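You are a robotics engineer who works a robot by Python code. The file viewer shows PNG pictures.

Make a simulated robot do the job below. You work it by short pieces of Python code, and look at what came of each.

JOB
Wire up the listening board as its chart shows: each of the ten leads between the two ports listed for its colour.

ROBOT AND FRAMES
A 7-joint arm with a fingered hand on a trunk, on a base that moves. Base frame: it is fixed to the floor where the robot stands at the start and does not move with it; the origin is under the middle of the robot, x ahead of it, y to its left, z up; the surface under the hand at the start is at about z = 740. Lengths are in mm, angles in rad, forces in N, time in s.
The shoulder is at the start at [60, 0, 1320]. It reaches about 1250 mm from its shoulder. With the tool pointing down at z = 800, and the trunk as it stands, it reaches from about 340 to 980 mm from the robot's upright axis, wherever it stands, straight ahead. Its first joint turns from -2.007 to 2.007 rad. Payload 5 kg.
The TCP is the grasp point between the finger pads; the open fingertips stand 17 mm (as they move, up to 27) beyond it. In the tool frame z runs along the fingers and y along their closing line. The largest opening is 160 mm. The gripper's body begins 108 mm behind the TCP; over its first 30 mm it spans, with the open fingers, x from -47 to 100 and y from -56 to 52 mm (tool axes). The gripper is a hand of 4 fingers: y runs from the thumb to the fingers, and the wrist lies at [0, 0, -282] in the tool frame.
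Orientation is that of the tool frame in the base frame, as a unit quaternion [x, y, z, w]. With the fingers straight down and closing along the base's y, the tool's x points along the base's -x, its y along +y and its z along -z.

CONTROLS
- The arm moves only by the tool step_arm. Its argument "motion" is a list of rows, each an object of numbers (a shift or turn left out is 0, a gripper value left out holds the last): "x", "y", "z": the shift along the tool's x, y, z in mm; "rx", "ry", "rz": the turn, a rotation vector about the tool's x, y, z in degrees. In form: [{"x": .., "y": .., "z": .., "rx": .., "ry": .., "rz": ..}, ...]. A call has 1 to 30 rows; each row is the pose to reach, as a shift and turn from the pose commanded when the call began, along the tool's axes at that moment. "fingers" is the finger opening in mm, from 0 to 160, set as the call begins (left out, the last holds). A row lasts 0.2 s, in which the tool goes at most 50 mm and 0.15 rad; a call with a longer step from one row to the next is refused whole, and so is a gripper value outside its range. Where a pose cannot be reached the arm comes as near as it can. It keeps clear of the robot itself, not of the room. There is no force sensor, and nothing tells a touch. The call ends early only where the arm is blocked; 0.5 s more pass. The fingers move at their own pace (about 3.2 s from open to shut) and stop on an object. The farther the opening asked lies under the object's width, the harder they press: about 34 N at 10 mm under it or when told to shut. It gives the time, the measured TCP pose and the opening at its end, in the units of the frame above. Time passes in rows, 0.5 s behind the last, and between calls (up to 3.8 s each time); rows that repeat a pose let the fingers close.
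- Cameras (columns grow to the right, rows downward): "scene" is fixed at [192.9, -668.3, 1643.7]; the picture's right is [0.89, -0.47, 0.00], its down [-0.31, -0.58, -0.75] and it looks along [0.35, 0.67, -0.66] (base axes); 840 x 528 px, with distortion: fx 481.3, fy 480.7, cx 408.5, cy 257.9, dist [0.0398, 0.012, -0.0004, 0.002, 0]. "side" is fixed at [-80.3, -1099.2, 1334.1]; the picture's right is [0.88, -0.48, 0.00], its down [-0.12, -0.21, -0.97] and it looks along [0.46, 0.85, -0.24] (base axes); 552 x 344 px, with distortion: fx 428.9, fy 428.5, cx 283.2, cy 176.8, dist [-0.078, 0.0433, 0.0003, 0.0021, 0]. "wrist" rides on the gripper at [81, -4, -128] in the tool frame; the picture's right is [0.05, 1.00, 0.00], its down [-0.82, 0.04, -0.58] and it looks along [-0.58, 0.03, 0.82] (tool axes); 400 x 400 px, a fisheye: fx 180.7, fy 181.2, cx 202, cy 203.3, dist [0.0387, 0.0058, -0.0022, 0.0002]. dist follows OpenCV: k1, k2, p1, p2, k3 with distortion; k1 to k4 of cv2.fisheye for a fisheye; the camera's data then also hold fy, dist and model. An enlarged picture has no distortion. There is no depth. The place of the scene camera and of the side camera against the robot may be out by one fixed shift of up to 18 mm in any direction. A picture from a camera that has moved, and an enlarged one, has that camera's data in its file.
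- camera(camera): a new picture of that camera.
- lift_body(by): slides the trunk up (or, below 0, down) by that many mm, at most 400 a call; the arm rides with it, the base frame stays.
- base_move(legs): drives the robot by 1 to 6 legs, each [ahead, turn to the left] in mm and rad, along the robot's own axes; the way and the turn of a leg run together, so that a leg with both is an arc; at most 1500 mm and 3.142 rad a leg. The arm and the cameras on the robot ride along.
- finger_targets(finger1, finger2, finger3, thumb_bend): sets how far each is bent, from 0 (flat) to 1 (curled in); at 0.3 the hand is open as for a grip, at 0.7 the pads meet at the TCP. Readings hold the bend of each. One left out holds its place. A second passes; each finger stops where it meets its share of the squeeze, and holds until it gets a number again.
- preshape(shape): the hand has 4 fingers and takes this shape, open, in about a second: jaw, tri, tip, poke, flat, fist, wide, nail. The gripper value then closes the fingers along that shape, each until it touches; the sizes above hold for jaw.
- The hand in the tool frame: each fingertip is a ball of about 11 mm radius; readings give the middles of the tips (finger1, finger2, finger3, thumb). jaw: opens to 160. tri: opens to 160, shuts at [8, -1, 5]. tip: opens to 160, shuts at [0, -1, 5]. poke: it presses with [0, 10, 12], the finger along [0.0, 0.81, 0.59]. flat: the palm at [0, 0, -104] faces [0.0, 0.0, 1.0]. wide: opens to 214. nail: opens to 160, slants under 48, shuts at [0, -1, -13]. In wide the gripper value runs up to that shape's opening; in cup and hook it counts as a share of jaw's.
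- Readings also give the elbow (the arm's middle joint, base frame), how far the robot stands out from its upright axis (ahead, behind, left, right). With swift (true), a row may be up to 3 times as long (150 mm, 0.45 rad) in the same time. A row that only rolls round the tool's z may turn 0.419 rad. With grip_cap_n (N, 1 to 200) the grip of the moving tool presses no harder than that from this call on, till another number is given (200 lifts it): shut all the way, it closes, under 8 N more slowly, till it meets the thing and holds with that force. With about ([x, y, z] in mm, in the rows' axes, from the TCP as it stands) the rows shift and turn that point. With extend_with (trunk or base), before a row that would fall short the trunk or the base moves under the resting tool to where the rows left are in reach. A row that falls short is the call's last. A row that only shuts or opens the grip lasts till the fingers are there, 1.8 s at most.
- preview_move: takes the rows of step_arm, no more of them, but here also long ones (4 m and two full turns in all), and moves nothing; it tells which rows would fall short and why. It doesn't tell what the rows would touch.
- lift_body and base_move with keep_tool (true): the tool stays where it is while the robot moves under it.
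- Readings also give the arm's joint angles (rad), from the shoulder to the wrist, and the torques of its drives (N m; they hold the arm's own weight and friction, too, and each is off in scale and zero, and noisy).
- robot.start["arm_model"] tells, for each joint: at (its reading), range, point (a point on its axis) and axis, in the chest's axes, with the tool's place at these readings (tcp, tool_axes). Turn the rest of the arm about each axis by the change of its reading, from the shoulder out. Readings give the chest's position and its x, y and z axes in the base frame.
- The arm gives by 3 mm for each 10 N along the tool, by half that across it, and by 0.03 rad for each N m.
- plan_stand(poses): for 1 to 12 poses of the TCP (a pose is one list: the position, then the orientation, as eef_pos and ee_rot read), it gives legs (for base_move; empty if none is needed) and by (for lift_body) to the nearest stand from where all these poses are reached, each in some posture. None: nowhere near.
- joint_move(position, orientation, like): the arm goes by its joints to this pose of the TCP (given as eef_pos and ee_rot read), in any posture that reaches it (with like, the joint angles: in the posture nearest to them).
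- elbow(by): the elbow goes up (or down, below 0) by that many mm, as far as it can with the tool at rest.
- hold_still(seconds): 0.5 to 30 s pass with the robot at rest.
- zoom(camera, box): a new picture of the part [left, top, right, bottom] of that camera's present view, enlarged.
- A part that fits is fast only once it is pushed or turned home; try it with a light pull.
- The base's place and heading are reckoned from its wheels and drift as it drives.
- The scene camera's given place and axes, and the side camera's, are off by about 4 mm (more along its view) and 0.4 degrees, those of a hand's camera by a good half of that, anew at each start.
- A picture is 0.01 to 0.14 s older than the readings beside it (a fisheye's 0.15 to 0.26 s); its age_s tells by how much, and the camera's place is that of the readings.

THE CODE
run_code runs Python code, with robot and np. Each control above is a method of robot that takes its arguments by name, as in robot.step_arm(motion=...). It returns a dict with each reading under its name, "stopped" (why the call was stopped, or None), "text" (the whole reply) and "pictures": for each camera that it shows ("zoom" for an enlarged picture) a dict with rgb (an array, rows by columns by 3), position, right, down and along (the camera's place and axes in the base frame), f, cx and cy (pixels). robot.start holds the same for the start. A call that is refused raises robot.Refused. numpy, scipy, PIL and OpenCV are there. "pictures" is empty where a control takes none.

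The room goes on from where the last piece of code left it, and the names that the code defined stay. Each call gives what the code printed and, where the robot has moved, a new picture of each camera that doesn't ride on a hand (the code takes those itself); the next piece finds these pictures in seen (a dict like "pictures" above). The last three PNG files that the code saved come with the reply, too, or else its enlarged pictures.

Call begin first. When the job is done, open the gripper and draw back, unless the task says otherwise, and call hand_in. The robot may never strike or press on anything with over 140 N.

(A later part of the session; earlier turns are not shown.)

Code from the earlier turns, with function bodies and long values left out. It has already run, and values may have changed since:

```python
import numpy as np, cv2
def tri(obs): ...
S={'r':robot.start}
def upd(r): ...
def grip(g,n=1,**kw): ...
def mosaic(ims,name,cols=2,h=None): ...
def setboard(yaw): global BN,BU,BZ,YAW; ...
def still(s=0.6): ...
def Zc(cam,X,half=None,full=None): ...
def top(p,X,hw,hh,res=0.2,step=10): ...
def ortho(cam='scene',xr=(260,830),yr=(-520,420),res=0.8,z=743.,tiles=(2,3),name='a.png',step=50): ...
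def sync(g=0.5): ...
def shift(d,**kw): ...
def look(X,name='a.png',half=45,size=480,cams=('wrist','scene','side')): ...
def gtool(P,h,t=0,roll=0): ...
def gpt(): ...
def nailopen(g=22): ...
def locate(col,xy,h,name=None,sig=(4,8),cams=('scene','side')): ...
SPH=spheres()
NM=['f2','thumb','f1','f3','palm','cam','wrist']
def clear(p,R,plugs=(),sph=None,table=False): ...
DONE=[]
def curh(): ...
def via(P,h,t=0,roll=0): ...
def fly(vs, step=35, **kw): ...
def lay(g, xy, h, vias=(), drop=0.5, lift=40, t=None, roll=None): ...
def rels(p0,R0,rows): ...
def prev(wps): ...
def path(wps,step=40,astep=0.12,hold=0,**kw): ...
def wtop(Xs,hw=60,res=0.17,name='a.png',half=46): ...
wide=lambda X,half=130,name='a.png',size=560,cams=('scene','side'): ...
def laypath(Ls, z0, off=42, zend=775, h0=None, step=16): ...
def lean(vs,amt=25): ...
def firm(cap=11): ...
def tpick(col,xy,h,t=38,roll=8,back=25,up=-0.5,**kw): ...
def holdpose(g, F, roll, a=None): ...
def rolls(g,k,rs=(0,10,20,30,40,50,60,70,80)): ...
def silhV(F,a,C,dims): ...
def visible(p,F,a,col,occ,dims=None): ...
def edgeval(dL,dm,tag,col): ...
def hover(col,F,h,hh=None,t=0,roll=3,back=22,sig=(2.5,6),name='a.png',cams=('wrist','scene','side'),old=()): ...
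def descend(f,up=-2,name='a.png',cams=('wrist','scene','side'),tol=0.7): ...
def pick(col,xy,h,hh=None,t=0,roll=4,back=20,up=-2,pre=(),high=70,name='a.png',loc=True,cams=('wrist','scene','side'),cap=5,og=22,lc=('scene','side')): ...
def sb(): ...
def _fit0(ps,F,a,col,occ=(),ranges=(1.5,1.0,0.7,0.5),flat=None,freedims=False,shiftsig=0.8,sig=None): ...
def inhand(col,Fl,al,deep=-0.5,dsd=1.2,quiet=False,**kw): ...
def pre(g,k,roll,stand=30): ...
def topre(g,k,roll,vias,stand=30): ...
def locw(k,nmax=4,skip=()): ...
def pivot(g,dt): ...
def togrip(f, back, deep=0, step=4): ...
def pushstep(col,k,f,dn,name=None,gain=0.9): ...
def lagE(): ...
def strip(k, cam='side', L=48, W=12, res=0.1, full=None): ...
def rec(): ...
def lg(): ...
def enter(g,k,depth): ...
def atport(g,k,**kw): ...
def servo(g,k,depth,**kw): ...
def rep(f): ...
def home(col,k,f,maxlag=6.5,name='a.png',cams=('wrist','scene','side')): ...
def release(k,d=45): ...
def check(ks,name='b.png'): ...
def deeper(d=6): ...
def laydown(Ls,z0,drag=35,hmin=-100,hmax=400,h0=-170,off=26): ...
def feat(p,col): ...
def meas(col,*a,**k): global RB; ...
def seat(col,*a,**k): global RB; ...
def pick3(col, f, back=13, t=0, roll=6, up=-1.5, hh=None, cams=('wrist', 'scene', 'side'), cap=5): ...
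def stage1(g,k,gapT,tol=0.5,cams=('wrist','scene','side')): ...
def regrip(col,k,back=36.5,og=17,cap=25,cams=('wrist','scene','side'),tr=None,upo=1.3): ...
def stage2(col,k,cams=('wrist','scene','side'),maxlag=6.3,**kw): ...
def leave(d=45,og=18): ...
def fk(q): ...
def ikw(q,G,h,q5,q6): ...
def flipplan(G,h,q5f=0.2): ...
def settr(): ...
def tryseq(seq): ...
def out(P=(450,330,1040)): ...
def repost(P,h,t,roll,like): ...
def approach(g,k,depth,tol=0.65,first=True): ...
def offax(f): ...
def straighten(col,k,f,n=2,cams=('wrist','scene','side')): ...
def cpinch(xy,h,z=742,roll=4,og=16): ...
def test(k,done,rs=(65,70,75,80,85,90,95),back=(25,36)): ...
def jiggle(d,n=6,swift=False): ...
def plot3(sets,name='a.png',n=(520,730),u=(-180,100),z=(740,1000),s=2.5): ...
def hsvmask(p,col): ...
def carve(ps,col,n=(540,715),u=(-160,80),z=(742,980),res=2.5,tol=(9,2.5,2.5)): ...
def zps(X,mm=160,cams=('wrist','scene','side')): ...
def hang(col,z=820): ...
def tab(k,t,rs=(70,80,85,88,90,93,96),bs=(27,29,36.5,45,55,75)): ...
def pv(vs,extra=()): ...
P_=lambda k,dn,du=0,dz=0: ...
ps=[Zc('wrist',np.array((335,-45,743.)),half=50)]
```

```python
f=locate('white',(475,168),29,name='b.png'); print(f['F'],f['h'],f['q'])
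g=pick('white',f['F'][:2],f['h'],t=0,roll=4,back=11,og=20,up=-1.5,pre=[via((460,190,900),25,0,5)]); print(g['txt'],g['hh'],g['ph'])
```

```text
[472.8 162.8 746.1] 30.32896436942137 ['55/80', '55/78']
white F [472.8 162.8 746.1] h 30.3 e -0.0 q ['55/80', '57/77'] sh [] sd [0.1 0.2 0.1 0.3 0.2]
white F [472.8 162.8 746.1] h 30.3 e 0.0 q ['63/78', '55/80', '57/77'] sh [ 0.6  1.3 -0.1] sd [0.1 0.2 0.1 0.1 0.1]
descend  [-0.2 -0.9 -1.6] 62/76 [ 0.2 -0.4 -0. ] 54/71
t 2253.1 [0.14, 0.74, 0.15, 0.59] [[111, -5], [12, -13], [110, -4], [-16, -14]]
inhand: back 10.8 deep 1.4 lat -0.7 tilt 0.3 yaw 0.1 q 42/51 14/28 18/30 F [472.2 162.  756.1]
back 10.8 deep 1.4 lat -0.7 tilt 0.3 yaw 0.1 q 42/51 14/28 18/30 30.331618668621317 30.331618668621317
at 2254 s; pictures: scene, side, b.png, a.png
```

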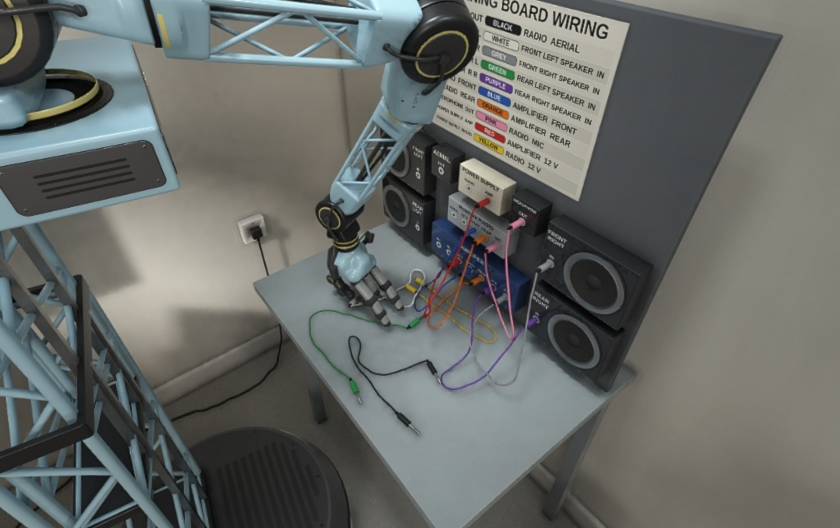

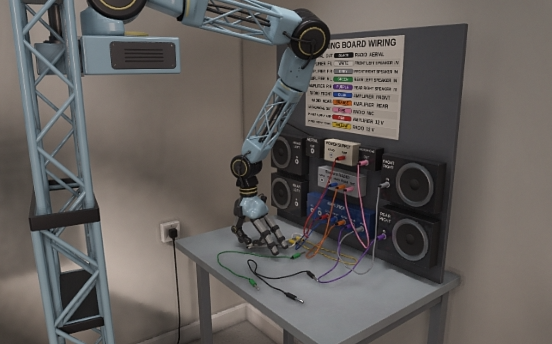

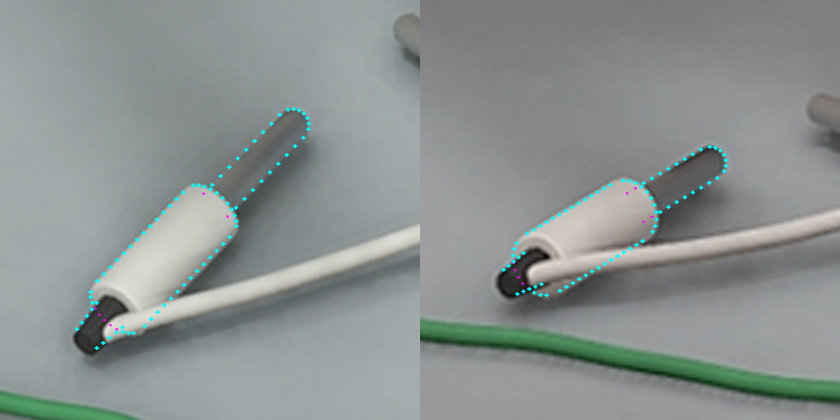

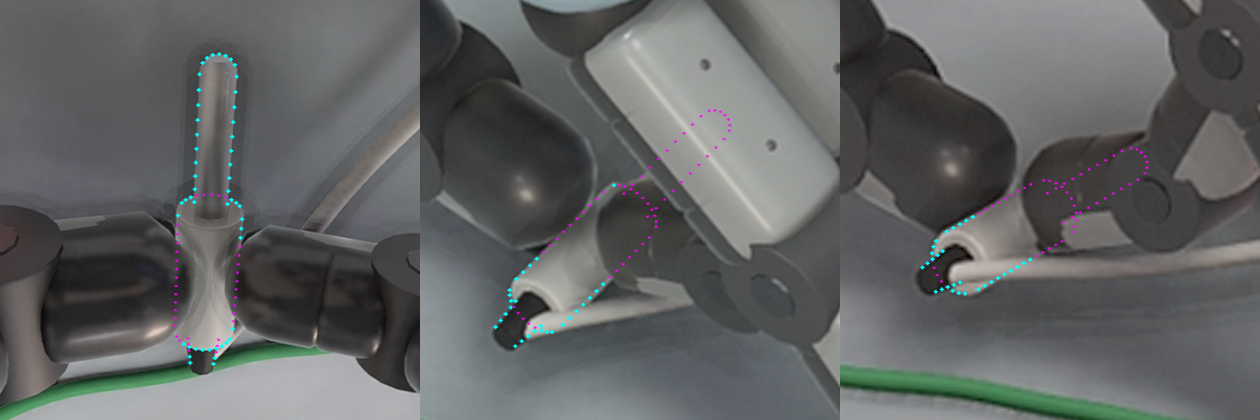

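```python
h0=curh()
fly([via((475,180,850),h0,0,4),via((510,215,1000),20,0,4),via((535,245,1150),10,0,4),via((545,270,1310),5,0,4)],step=16); upd(robot.hold_still(seconds=2)); sync(1)
wide((560,220,860),half=190,size=620,cams=('wrist','scene','side'))
```

```text
at 2265 s; pictures: scene, side, a.png
```

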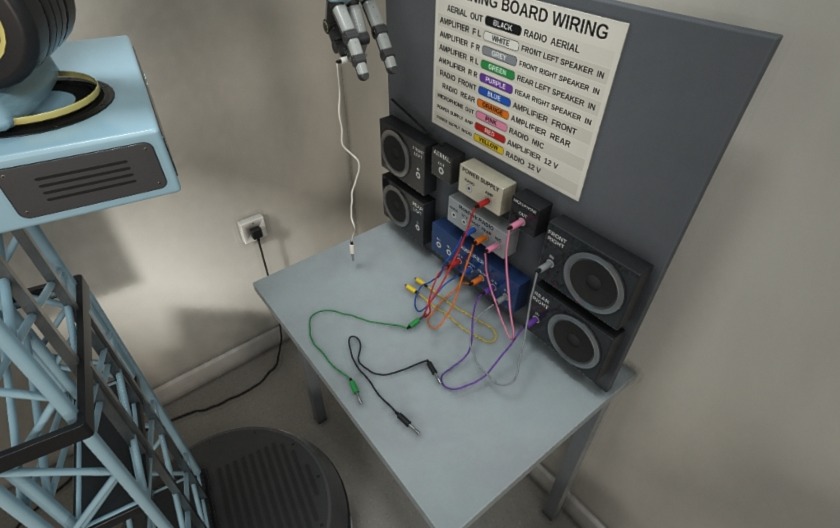

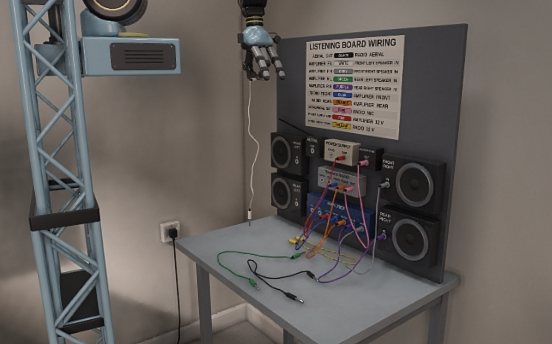

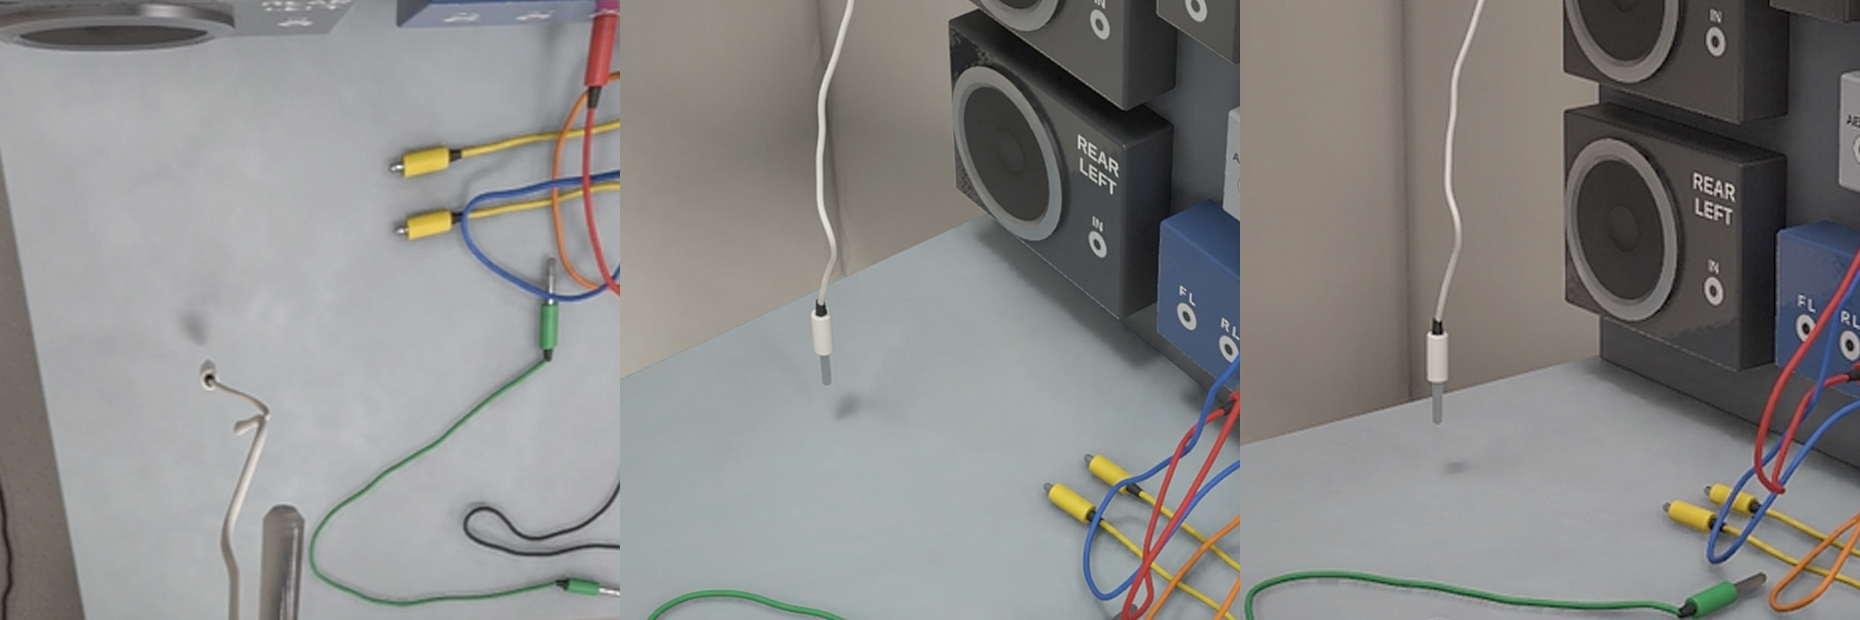

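```python
fly([via((600,335,1315),5,6,4)],step=10); upd(robot.hold_still(seconds=3)); sync(1)
ps=zps((580,350,790),130,cams=('scene','side')); mosaic([cv2.resize(p['rgb'],(840,526)) for p in ps],'a.png',2); print(S['r']['joint angles'],clear(*S['cmd'],DONE))
```

```text
[0.14, 0.819, 1.014, 1.911, 2.126, -0.976, -0.272] (np.float64(39.47506184397764), 'cam')
at 2271 s; pictures: scene, side, a.png
```

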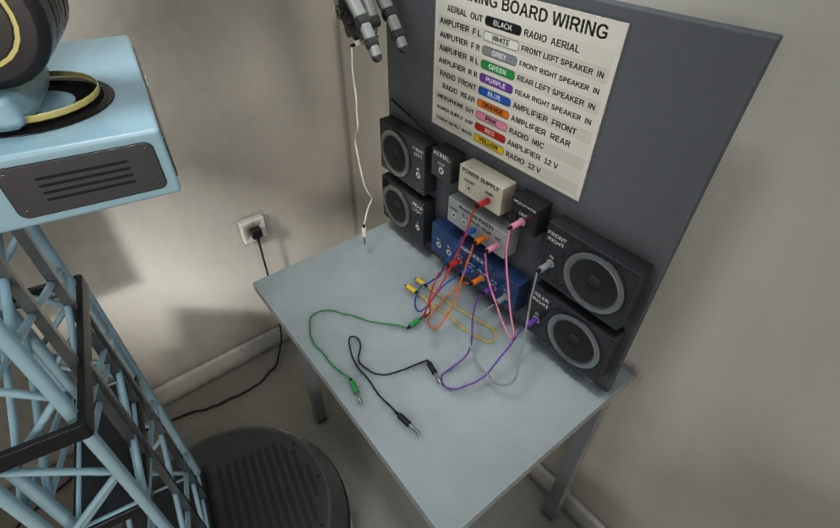

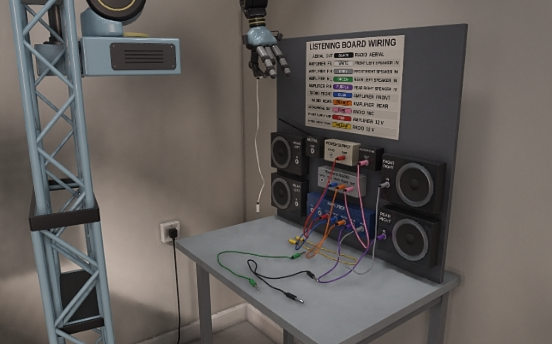

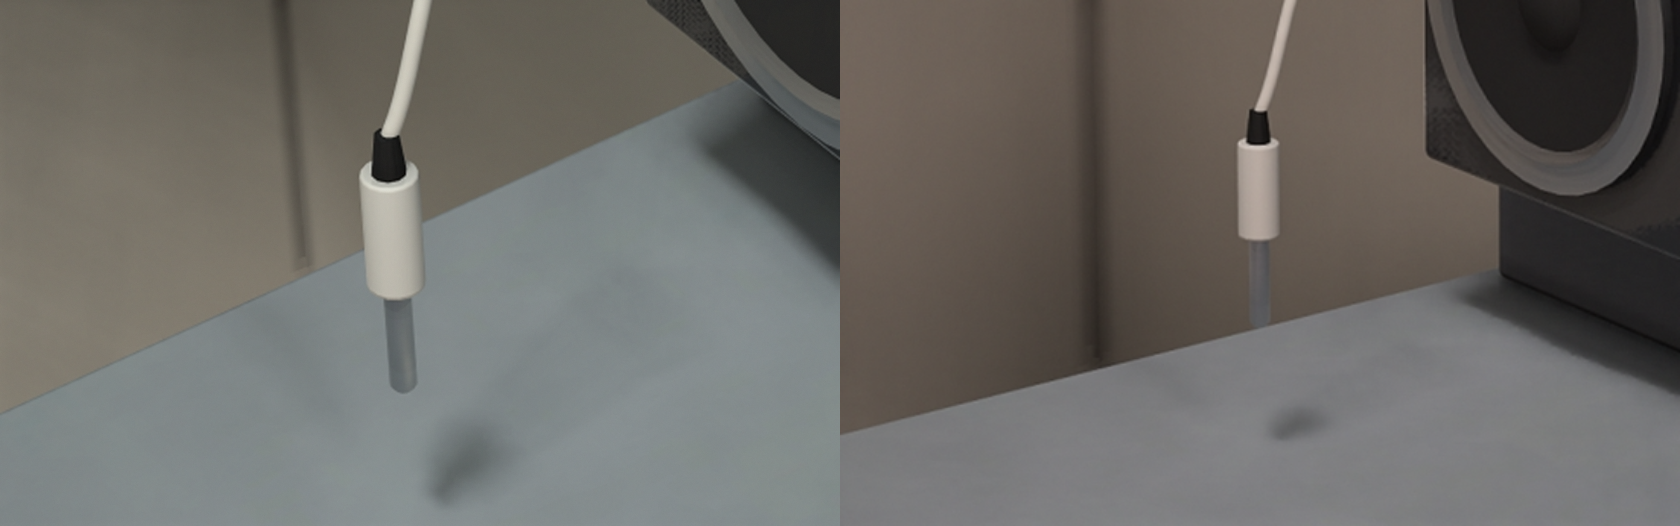

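```python
C,e=tri([(ps[0],np.array([403.,389])),(ps[1],np.array([276.,214]))]); print(C,e)
P0=gpt()+np.array([600,360,741])-C; print(P0,clear(*gtool(P0,5,14,4),DONE))
fly([via(P0+[0,0,25],5,14,4)],step=6); upd(robot.hold_still(seconds=1.5)); fly([via(P0+[0,0,3],5,14,4)],step=6)
d=np.array([-0.99,-0.12,0])
fly(lean([via(P0+d*s+[0,0,z],5,t,4) for s,z,t in ((50,-7,8),(100,-26,0),(155,-65,0),(215,-135,0))]),step=16); still(); print(gpt(),S['r']['joint angles'])
wide((490,330,850),half=200,size=620,cams=('wrist','scene','side'))
```

```text
[563.1 320.  781.9] [0.33521750179982224, 0.33521750179974463]
[ 638.   374.1 1273.3] (np.float64(17.19283946695782), 'cam')
[ 425.1  348.3 1138.3] [-0.113, 0.97, 0.803, 2.166, 1.836, -0.73, 0.237]
at 2282 s; pictures: scene, side, a.png
```

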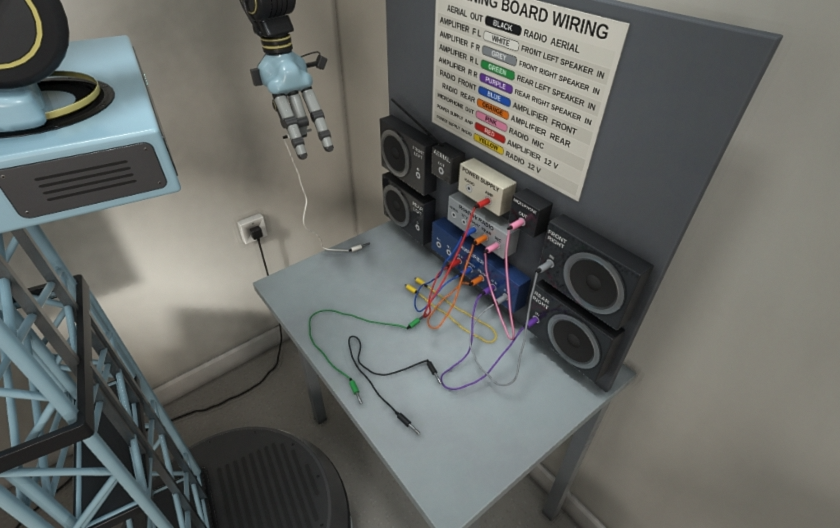

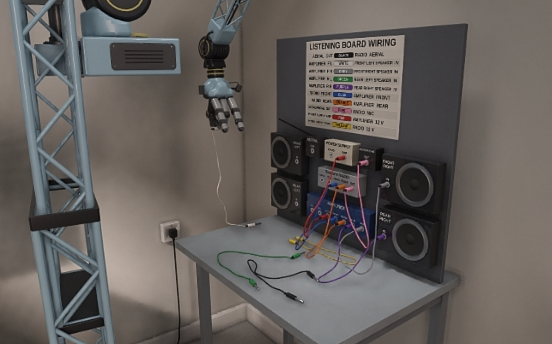

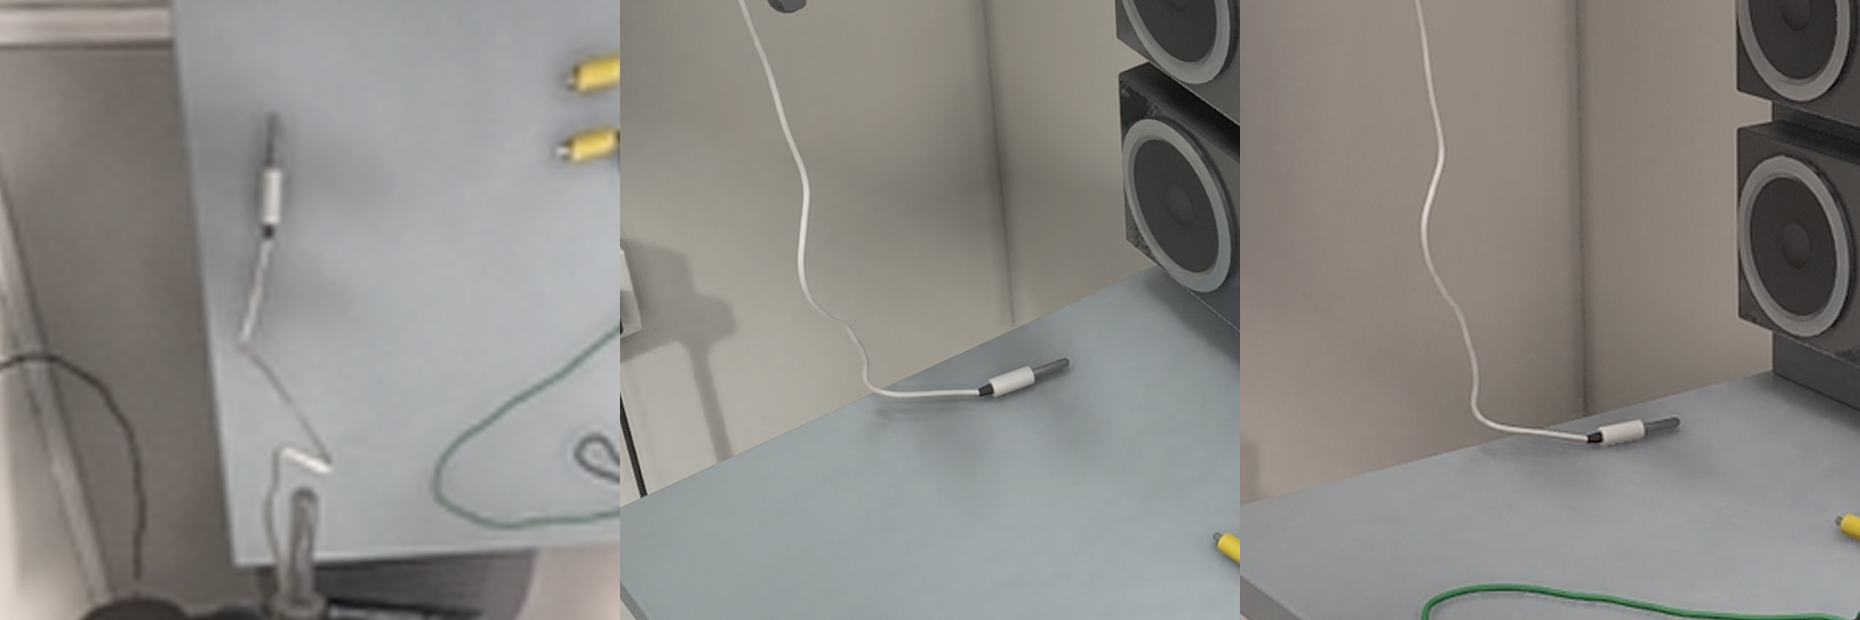

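```python
fly(lean([via((375,300,1040),5,0,4),via((355,255,950),5,0,4),via((390,235,880),5,0,4)]),step=16); still()
wide((440,300,800),half=200,size=620,cams=('scene','side'))
```

```text
at 2288 s; pictures: scene, side, a.png
```

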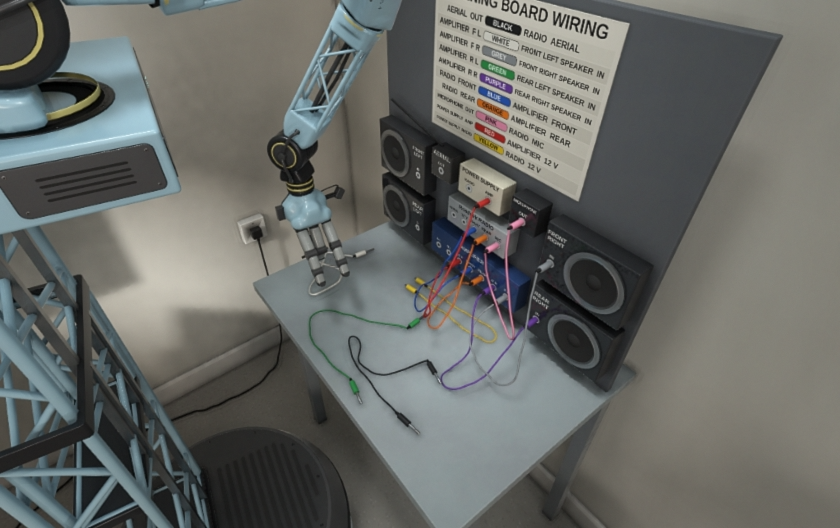

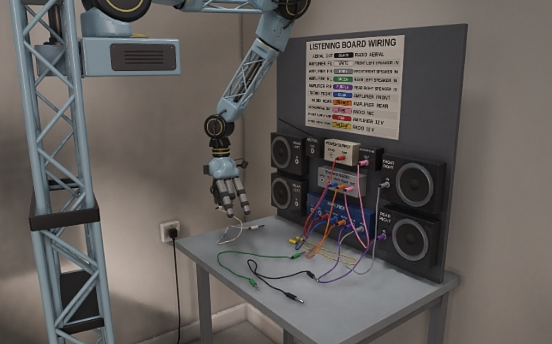

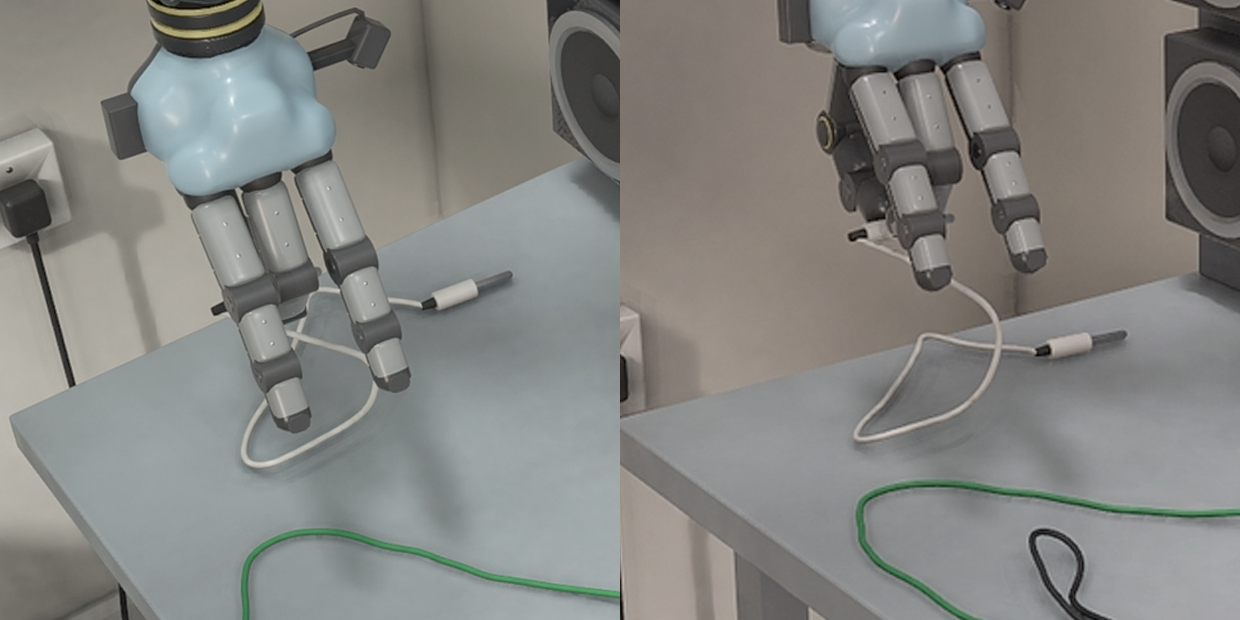

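```python
fly([via((470,255,850),5,0,4),via((560,280,810),5,4,4),via((590,290,785),5,8,4)],step=14); still()
g['hh']=g['ph']=curh()
lay(g,(588,288),5,[],drop=0.3,t=5)
fly([via((500,260,950),0,10,10),via((450,240,1040),0,10,10)],step=30); still(); sync(1); print(S['r']['joint angles'],S['r']['elbow'])
ortho(yr=(-450,470),name='a.png');
```

```text
Traceback (most recent call last):
  File "code259", line 1, in <module>
    fly([via((470,255,850),5,0,4),via((560,280,810),5,4,4),via((590,290,785),5,8,4)],step=14); still()
    ~~~^^^^^^^^^^^^^^^^^^^^^^^^^^^^^^^^^^^^^^^^^^^^^^^^^^^^^^^^^^^^^^^^^^^^^^^^^^^^^^^^^^^^^^
  File "code37", line 45, in fly
    r=go(wps,step=step,**kw); S['h']=h0; S['tr']=(t0,r0); return r
  File "code37", line 29, in go
    if c[0]<margin and c[0]<clear(*S['cmd'],DONE)[0]-0.5: raise RuntimeError('too near the board: %.1f %s'%c)
                                                          ^^^^^^^^^^^^^^^^^^^^^^^^^^^^^^^^^^^^^^^^^^^^^^^^^^^
RuntimeError: too near the board: 5.8 cam
at 2288 s; pictures: none, as the robot has not moved
```

```python
fly([via((470,255,850),5,0,4),via((545,275,810),5,4,4),via((575,288,785),5,12,4)],step=14); still()
g['hh']=g['ph']=curh()
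lay(g,(570,286),5,[],drop=0.3,t=5)
fly([via((500,260,950),0,10,10),via((450,240,1040),0,10,10)],step=30); still(); sync(1); print(S['r']['joint angles'],S['r']['elbow'])
ortho(yr=(-450,470),name='a.png');
```

```text
[-0.201, 1.068, 0.522, 2.253, 1.306, -0.707, 0.742] [502.2, 115.2, 1726.2]
at 2306 s; pictures: scene, side, a.png
```

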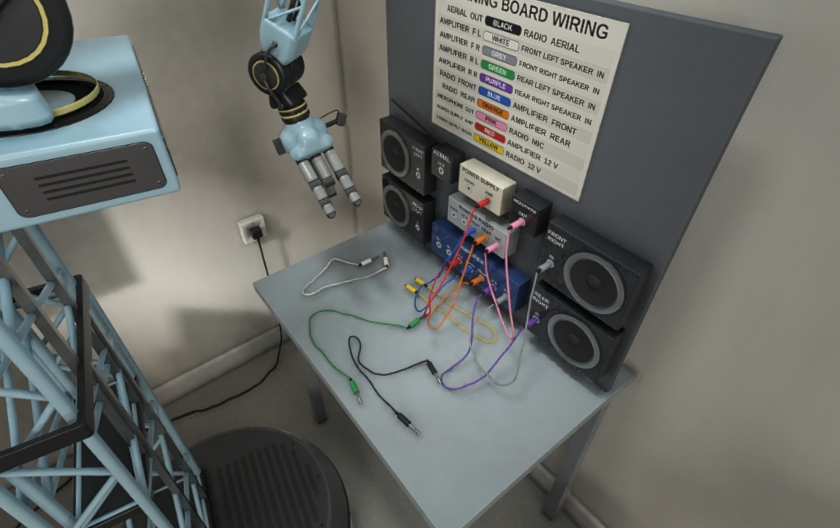

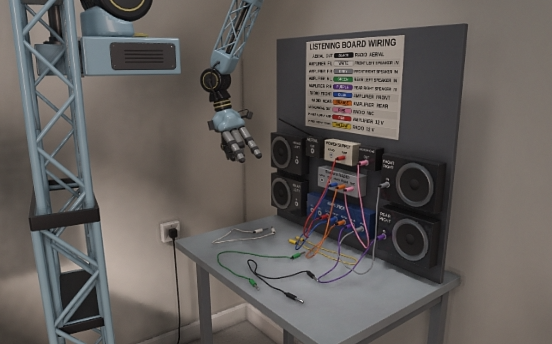

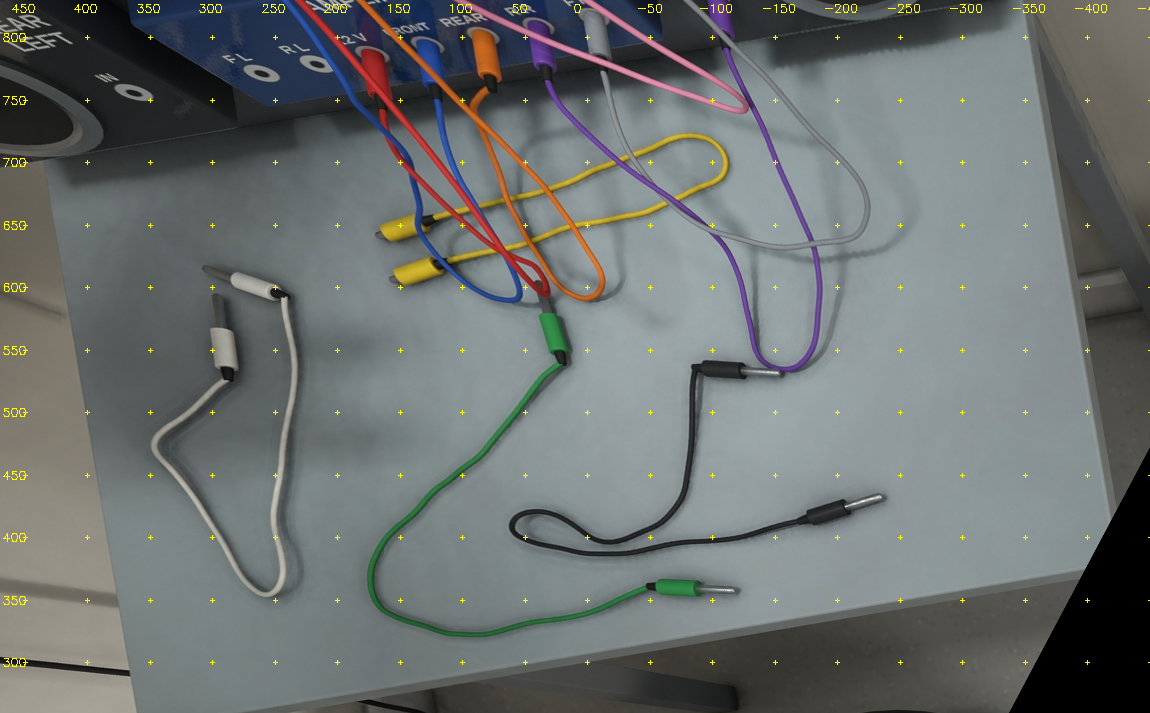

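```python
fly([via((520,170,960),0,10,10)],step=30); still(); sync(1)
ps=zps((630,70,830),170)
Pb=carve(ps,'blue',n=(520,675),z=(742,900),tol=(3,2,2)); Pr=carve(ps,'red',n=(520,680),z=(742,1000),tol=(3,2,2)); Po=carve(ps,'orange',n=(520,700),z=(742,900),tol=(3,2,2))
plot3([(Pb,(0,60,255)),(Po,(255,130,0)),(Pr,(220,0,0))])
f=locate('yellow',(606,145),107,name='b.png'); print(f['F'],f['h'],f['q'])
B2=lambda P: P[:,:1]*BN+P[:,1:2]*BU+P[:,2:]*BZ
def dcab(p,R,P):
    X=p+R.apply(SPH[:,:3]); d=np.linalg.norm(X[:,None]-B2(P)[None,::3],axis=2)-SPH[:,3:4]; i=np.unravel_index(d.argmin(),d.shape); return '%.0f %s'%(d[i],NM[int(SPH[i[0],4])])
G=f['F']-f['a']*9
for hh in (-73,-55,-40):
    for t in (0,15,30):
        p,R=gtool(G,hh,t,3); print(hh,t,'%.0f %s'%clear(p,R,DONE),'| blue',dcab(p,R,Pb),'| red',dcab(p,R,Pr))
```

```text
[607.5 146.8 746.1] 108.08181402747864 ['52/63', '45/59']
-73 0 8 wrist | blue -9 cam | red 10 cam
-73 15 17 wrist | blue 19 thumb | red 38 cam
-73 30 27 wrist | blue 22 thumb | red 70 cam
-55 0 9 wrist | blue -5 cam | red 10 cam
-55 15 37 thumb | blue 18 f2 | red 40 cam
-55 30 43 thumb | blue 20 f2 | red 73 f1
-40 0 11 cam | blue 1 f1 | red 16 cam
-40 15 38 cam | blue 11 f1 | red 36 f1
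-40 30 55 thumb | blue 17 f2 | red 45 f1
at 2308 s; pictures: scene, side, a.png, b.png
```

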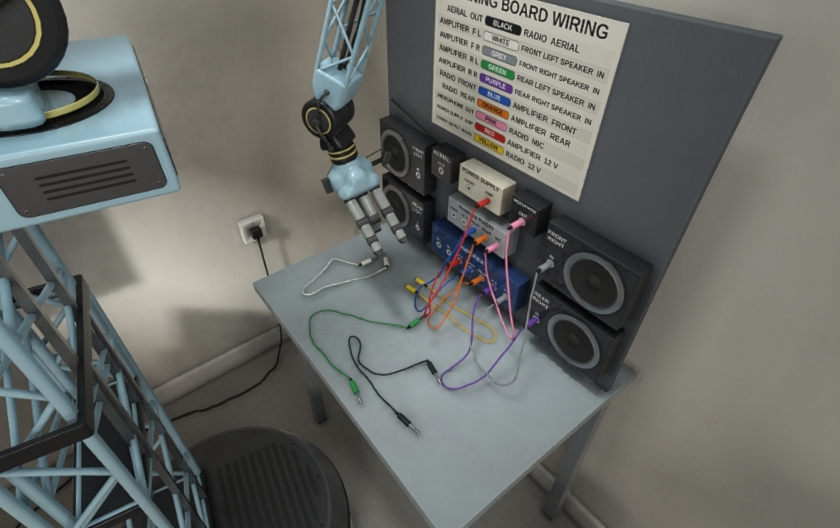

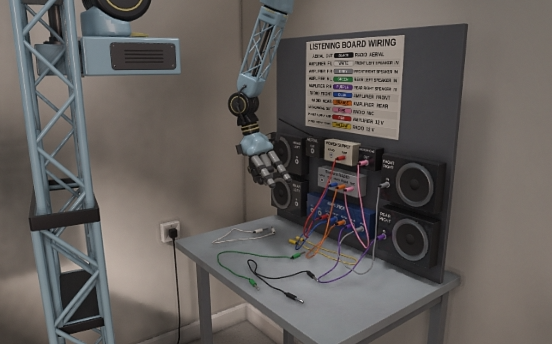

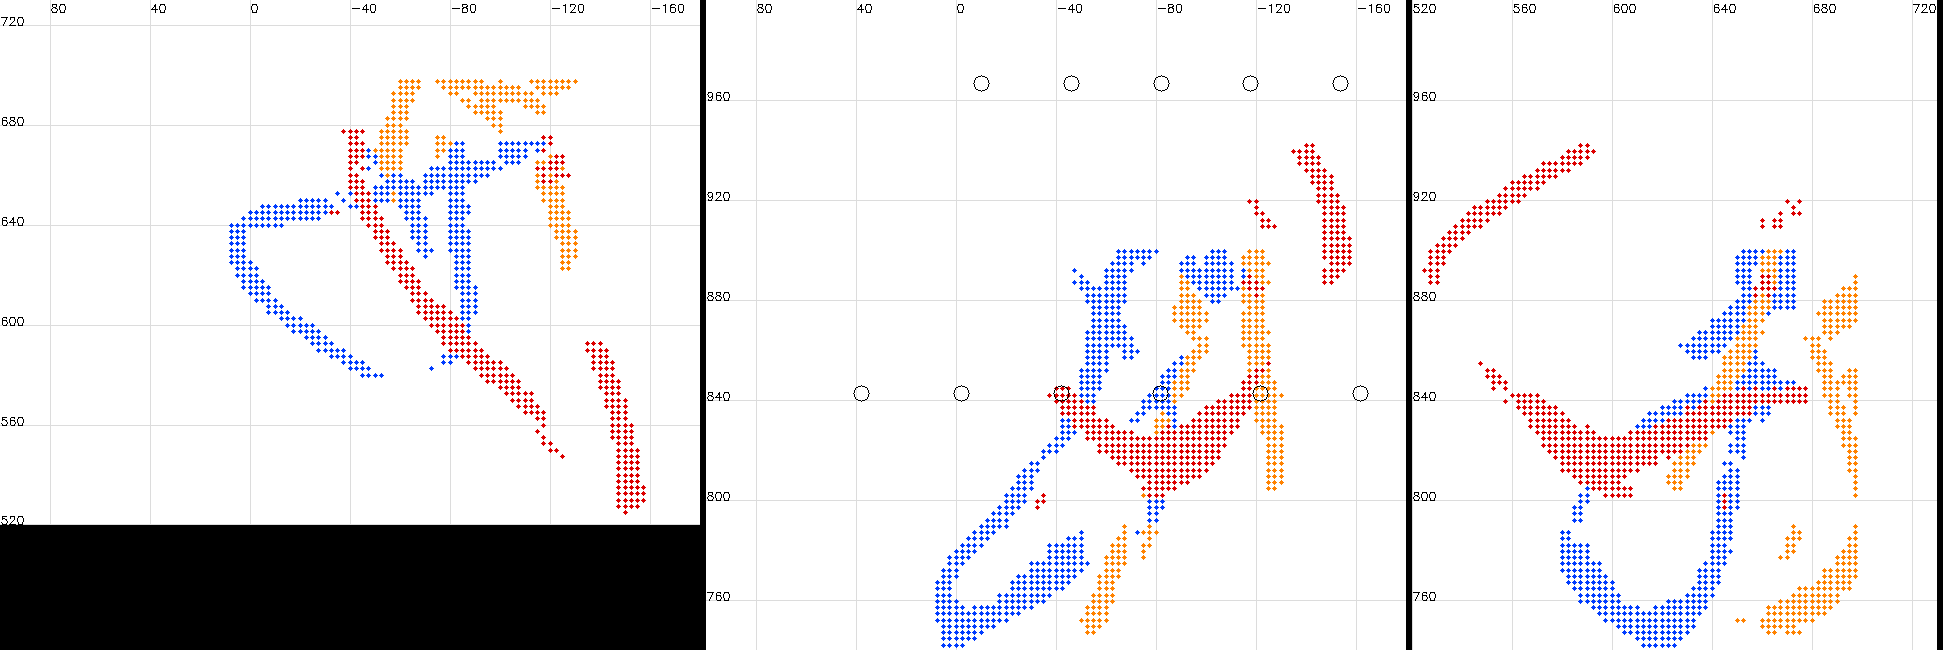

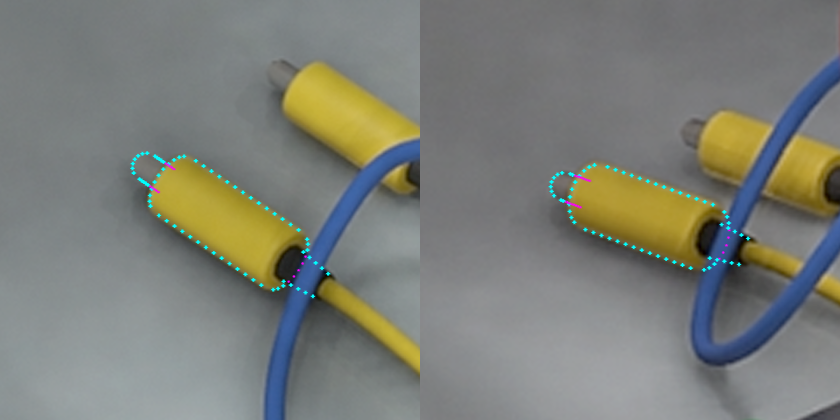

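```python
g=pick('yellow',f['F'][:2],f['h'],hh=f['h']-180,t=14,roll=4,back=13,og=20,up=-1.5,pre=[via((550,180,900),-60,18,5),via((585,165,840),-72,18,4)]); print(g['txt'],g['hh'],g['ph'],S['r']['elbow'],S['r']['joint angles'])
```

```text
yellow F [607.5 146.8 746.1] h 108.0 e 0.0 q ['53/64', '46/59'] sh [] sd [0.2 0.2 0.1 0.7 0.2]
yellow F [607.4 146.8 746.1] h 108.4 e 0.0 q ['60/71', '54/65', '47/59'] sh [ 0.2 -0.1 -0.3] sd [0.1 0.2 0.1 0.3 0.2]
descend  [1.5 0.  2.7] 63/69 [0.5 0.3 4.7] 60/65
t 2320.1 [0.14, 0.76, 0.12, 0.87] [[109, -2], [7, -13], [114, -6], [-12, -15]]
inhand: back 12.2 deep -4.4 lat -1.0 tilt -16.3 yaw 3.2 q 20/23 27/31 8/43 F [604.4 144.4 748.8]
Traceback (most recent call last):
  File "code262", line 1, in <module>
    g=pick('yellow',f['F'][:2],f['h'],hh=f['h']-180,t=14,roll=4,back=13,og=20,up=-1.5,pre=[via((550,180,900),-60,18,5),via((585,165,840),-72,18,4)]); print(g['txt'],g['hh'],g['ph'],S['r']['elbow'],S['r']['joint angles'])
RuntimeError: not lifted
at 2321 s; pictures: scene, side, a.png
```

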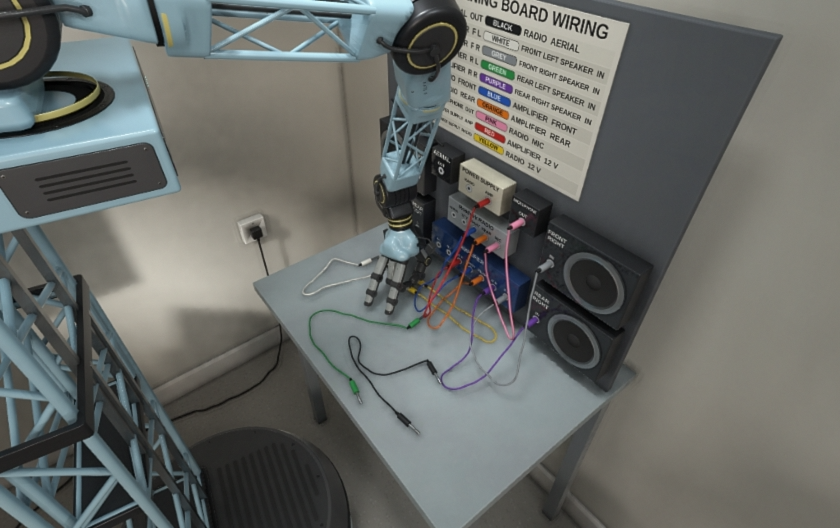

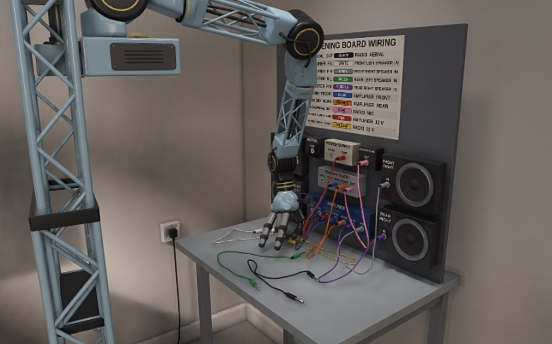

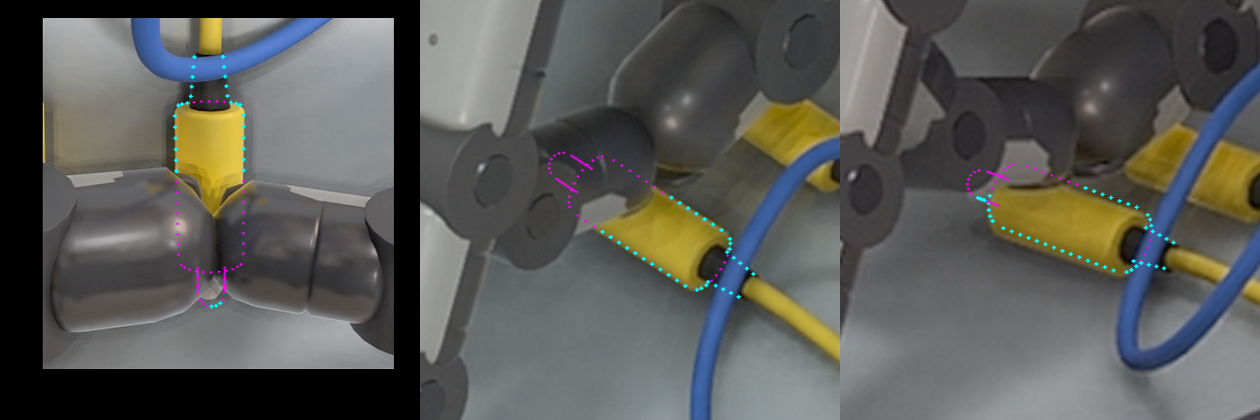

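```python
h0=curh(); G=f['F']-f['a']*11; nailopen(22)
fly([via(G+[0,0,10],h0,14,3)],step=6); still(); sync(1); fly([via(G+[0,0,0.5],h0,14,3)],step=4)
d=np.array([np.cos(np.radians(-170)),np.sin(np.radians(-170)),0])
fly([via(G+d*12+[0,0,0],h0+8,14,3),via(G+d*22+[0,0,-1],h0+18,14,3)],step=4); still()
fly([via(G+d*20+[0,0,40],h0+18,14,3)],step=8); still()
look(G+d*15,'a.png',half=55,size=560)
```

```text
at 2329 s; pictures: scene, side, a.png
```

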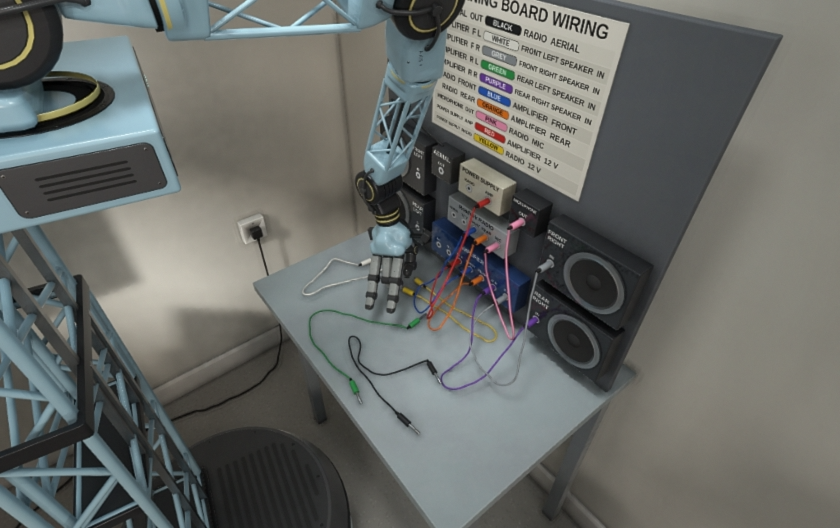

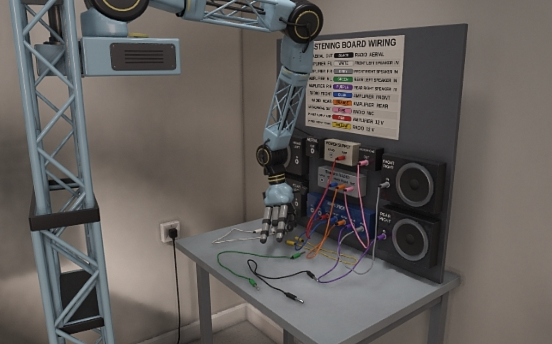

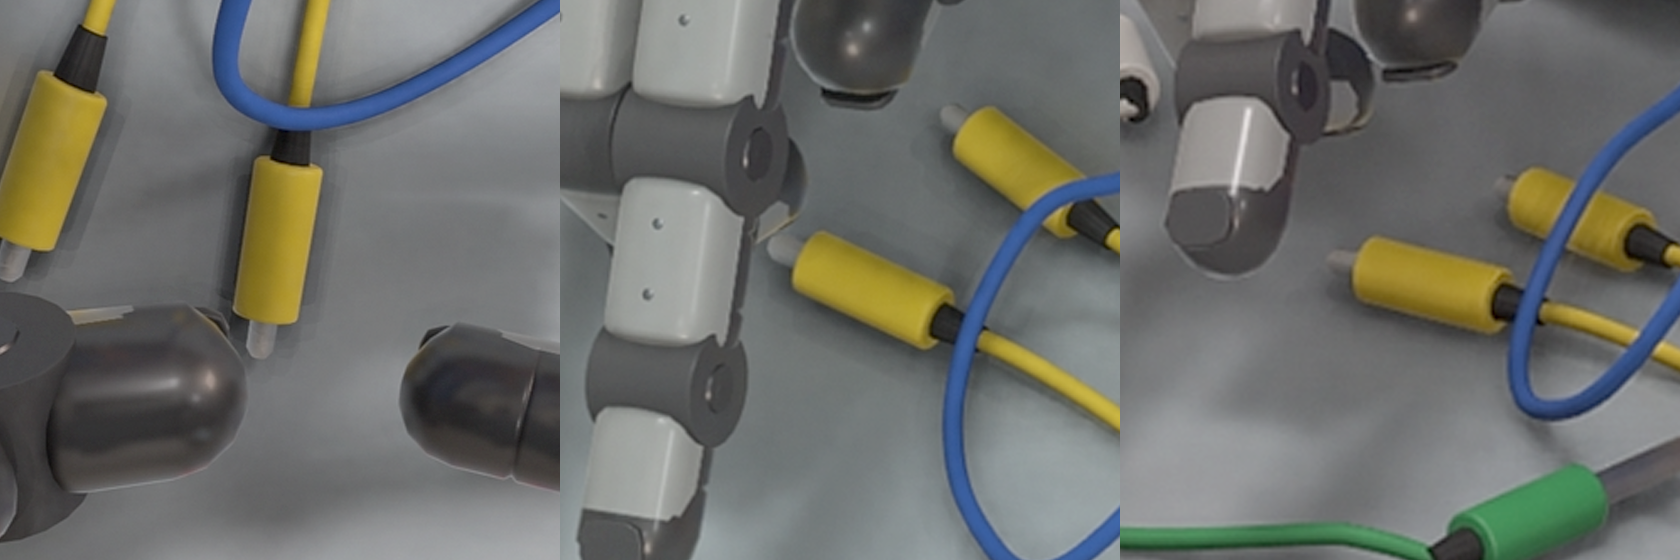

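```python
f=locate('yellow',(595,143),120,name=None); print(f['F'],f['h'],f['q'])
g=pick('yellow',f['F'][:2],f['h'],hh=f['h']-180+14,t=12,roll=4,back=11,og=24,up=-1.5,high=45); print(g['txt'],g['hh'],g['ph'],S['r']['elbow'],S['r']['joint angles'])
```

```text
[593.4 141.4 746. ] 119.15622310836457 ['66/70', '52/65']
yellow F [593.4 141.5 746.1] h 119.3 e -0.0 q ['63/68', '52/67'] sh [] sd [0.1 0.2 0.1 0.5 0.2]
yellow F [593.4 141.4 746.1] h 119.3 e -0.0 q ['70/71', '63/68', '52/67'] sh [0.3 0.8 0.1] sd [0.1 0.2 0.1 0.2 0.2]
descend  [-0.9  0.6  2.4] 69/71 [ 0.  -0.7  0.4] 58/66
t 2338.6 [0.14, 0.74, 0.15, 0.59] [[111, -4], [11, -12], [108, -3], [-17, -14]]
inhand: back 10.8 deep 0.9 lat -1.2 tilt -10.8 yaw -0.4 q 41/45 21/25 15/26 F [592.3 141.2 757. ]
back 10.8 deep 0.9 lat -1.2 tilt -10.8 yaw -0.4 q 41/45 21/25 15/26 -46.740523947002856 119.25947605299714 [559.1, 26.2, 1464.5] [-0.014, 1.599, 0.363, 1.6, 1.309, -0.583, 1.07]
at 2339 s; pictures: scene, side, a.png
```

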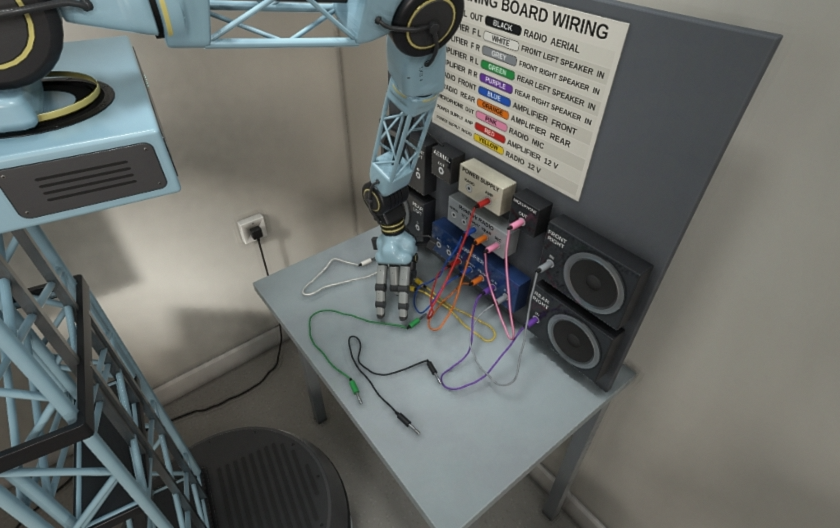

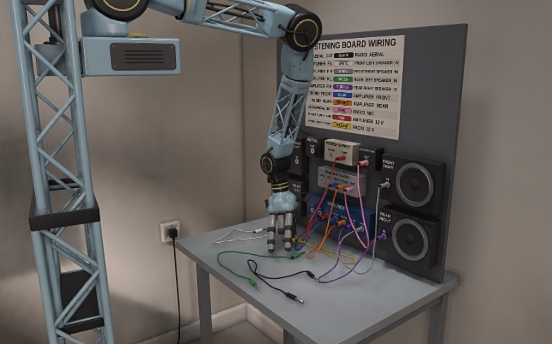

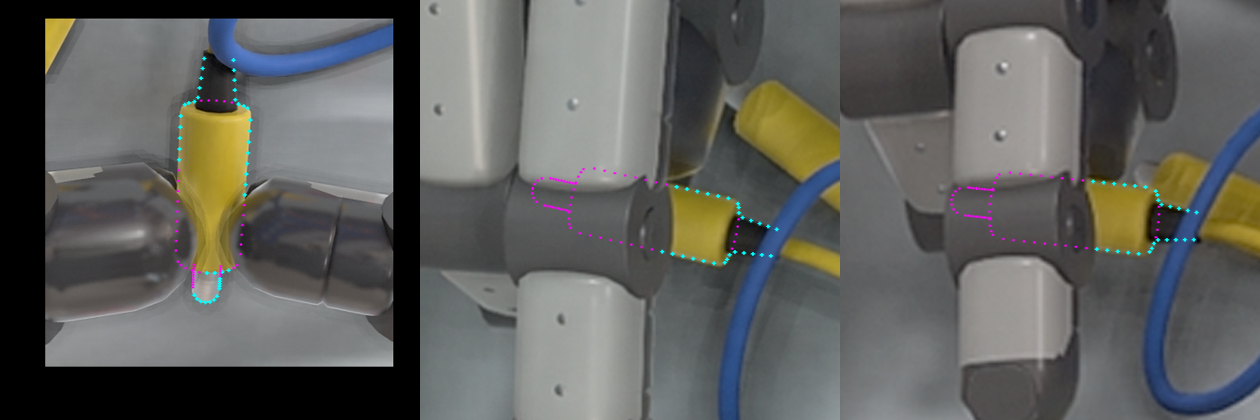

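```python
h0=curh()
fly([via((580,185,785),h0-10,10,4),via((555,250,860),h0-15,6,4),via((530,320,960),h0-15,0,4)],step=12); still()
wide((600,120,830),half=200,size=620,cams=('wrist','scene','side'))
```

```text
at 2347 s; pictures: scene, side, a.png
```

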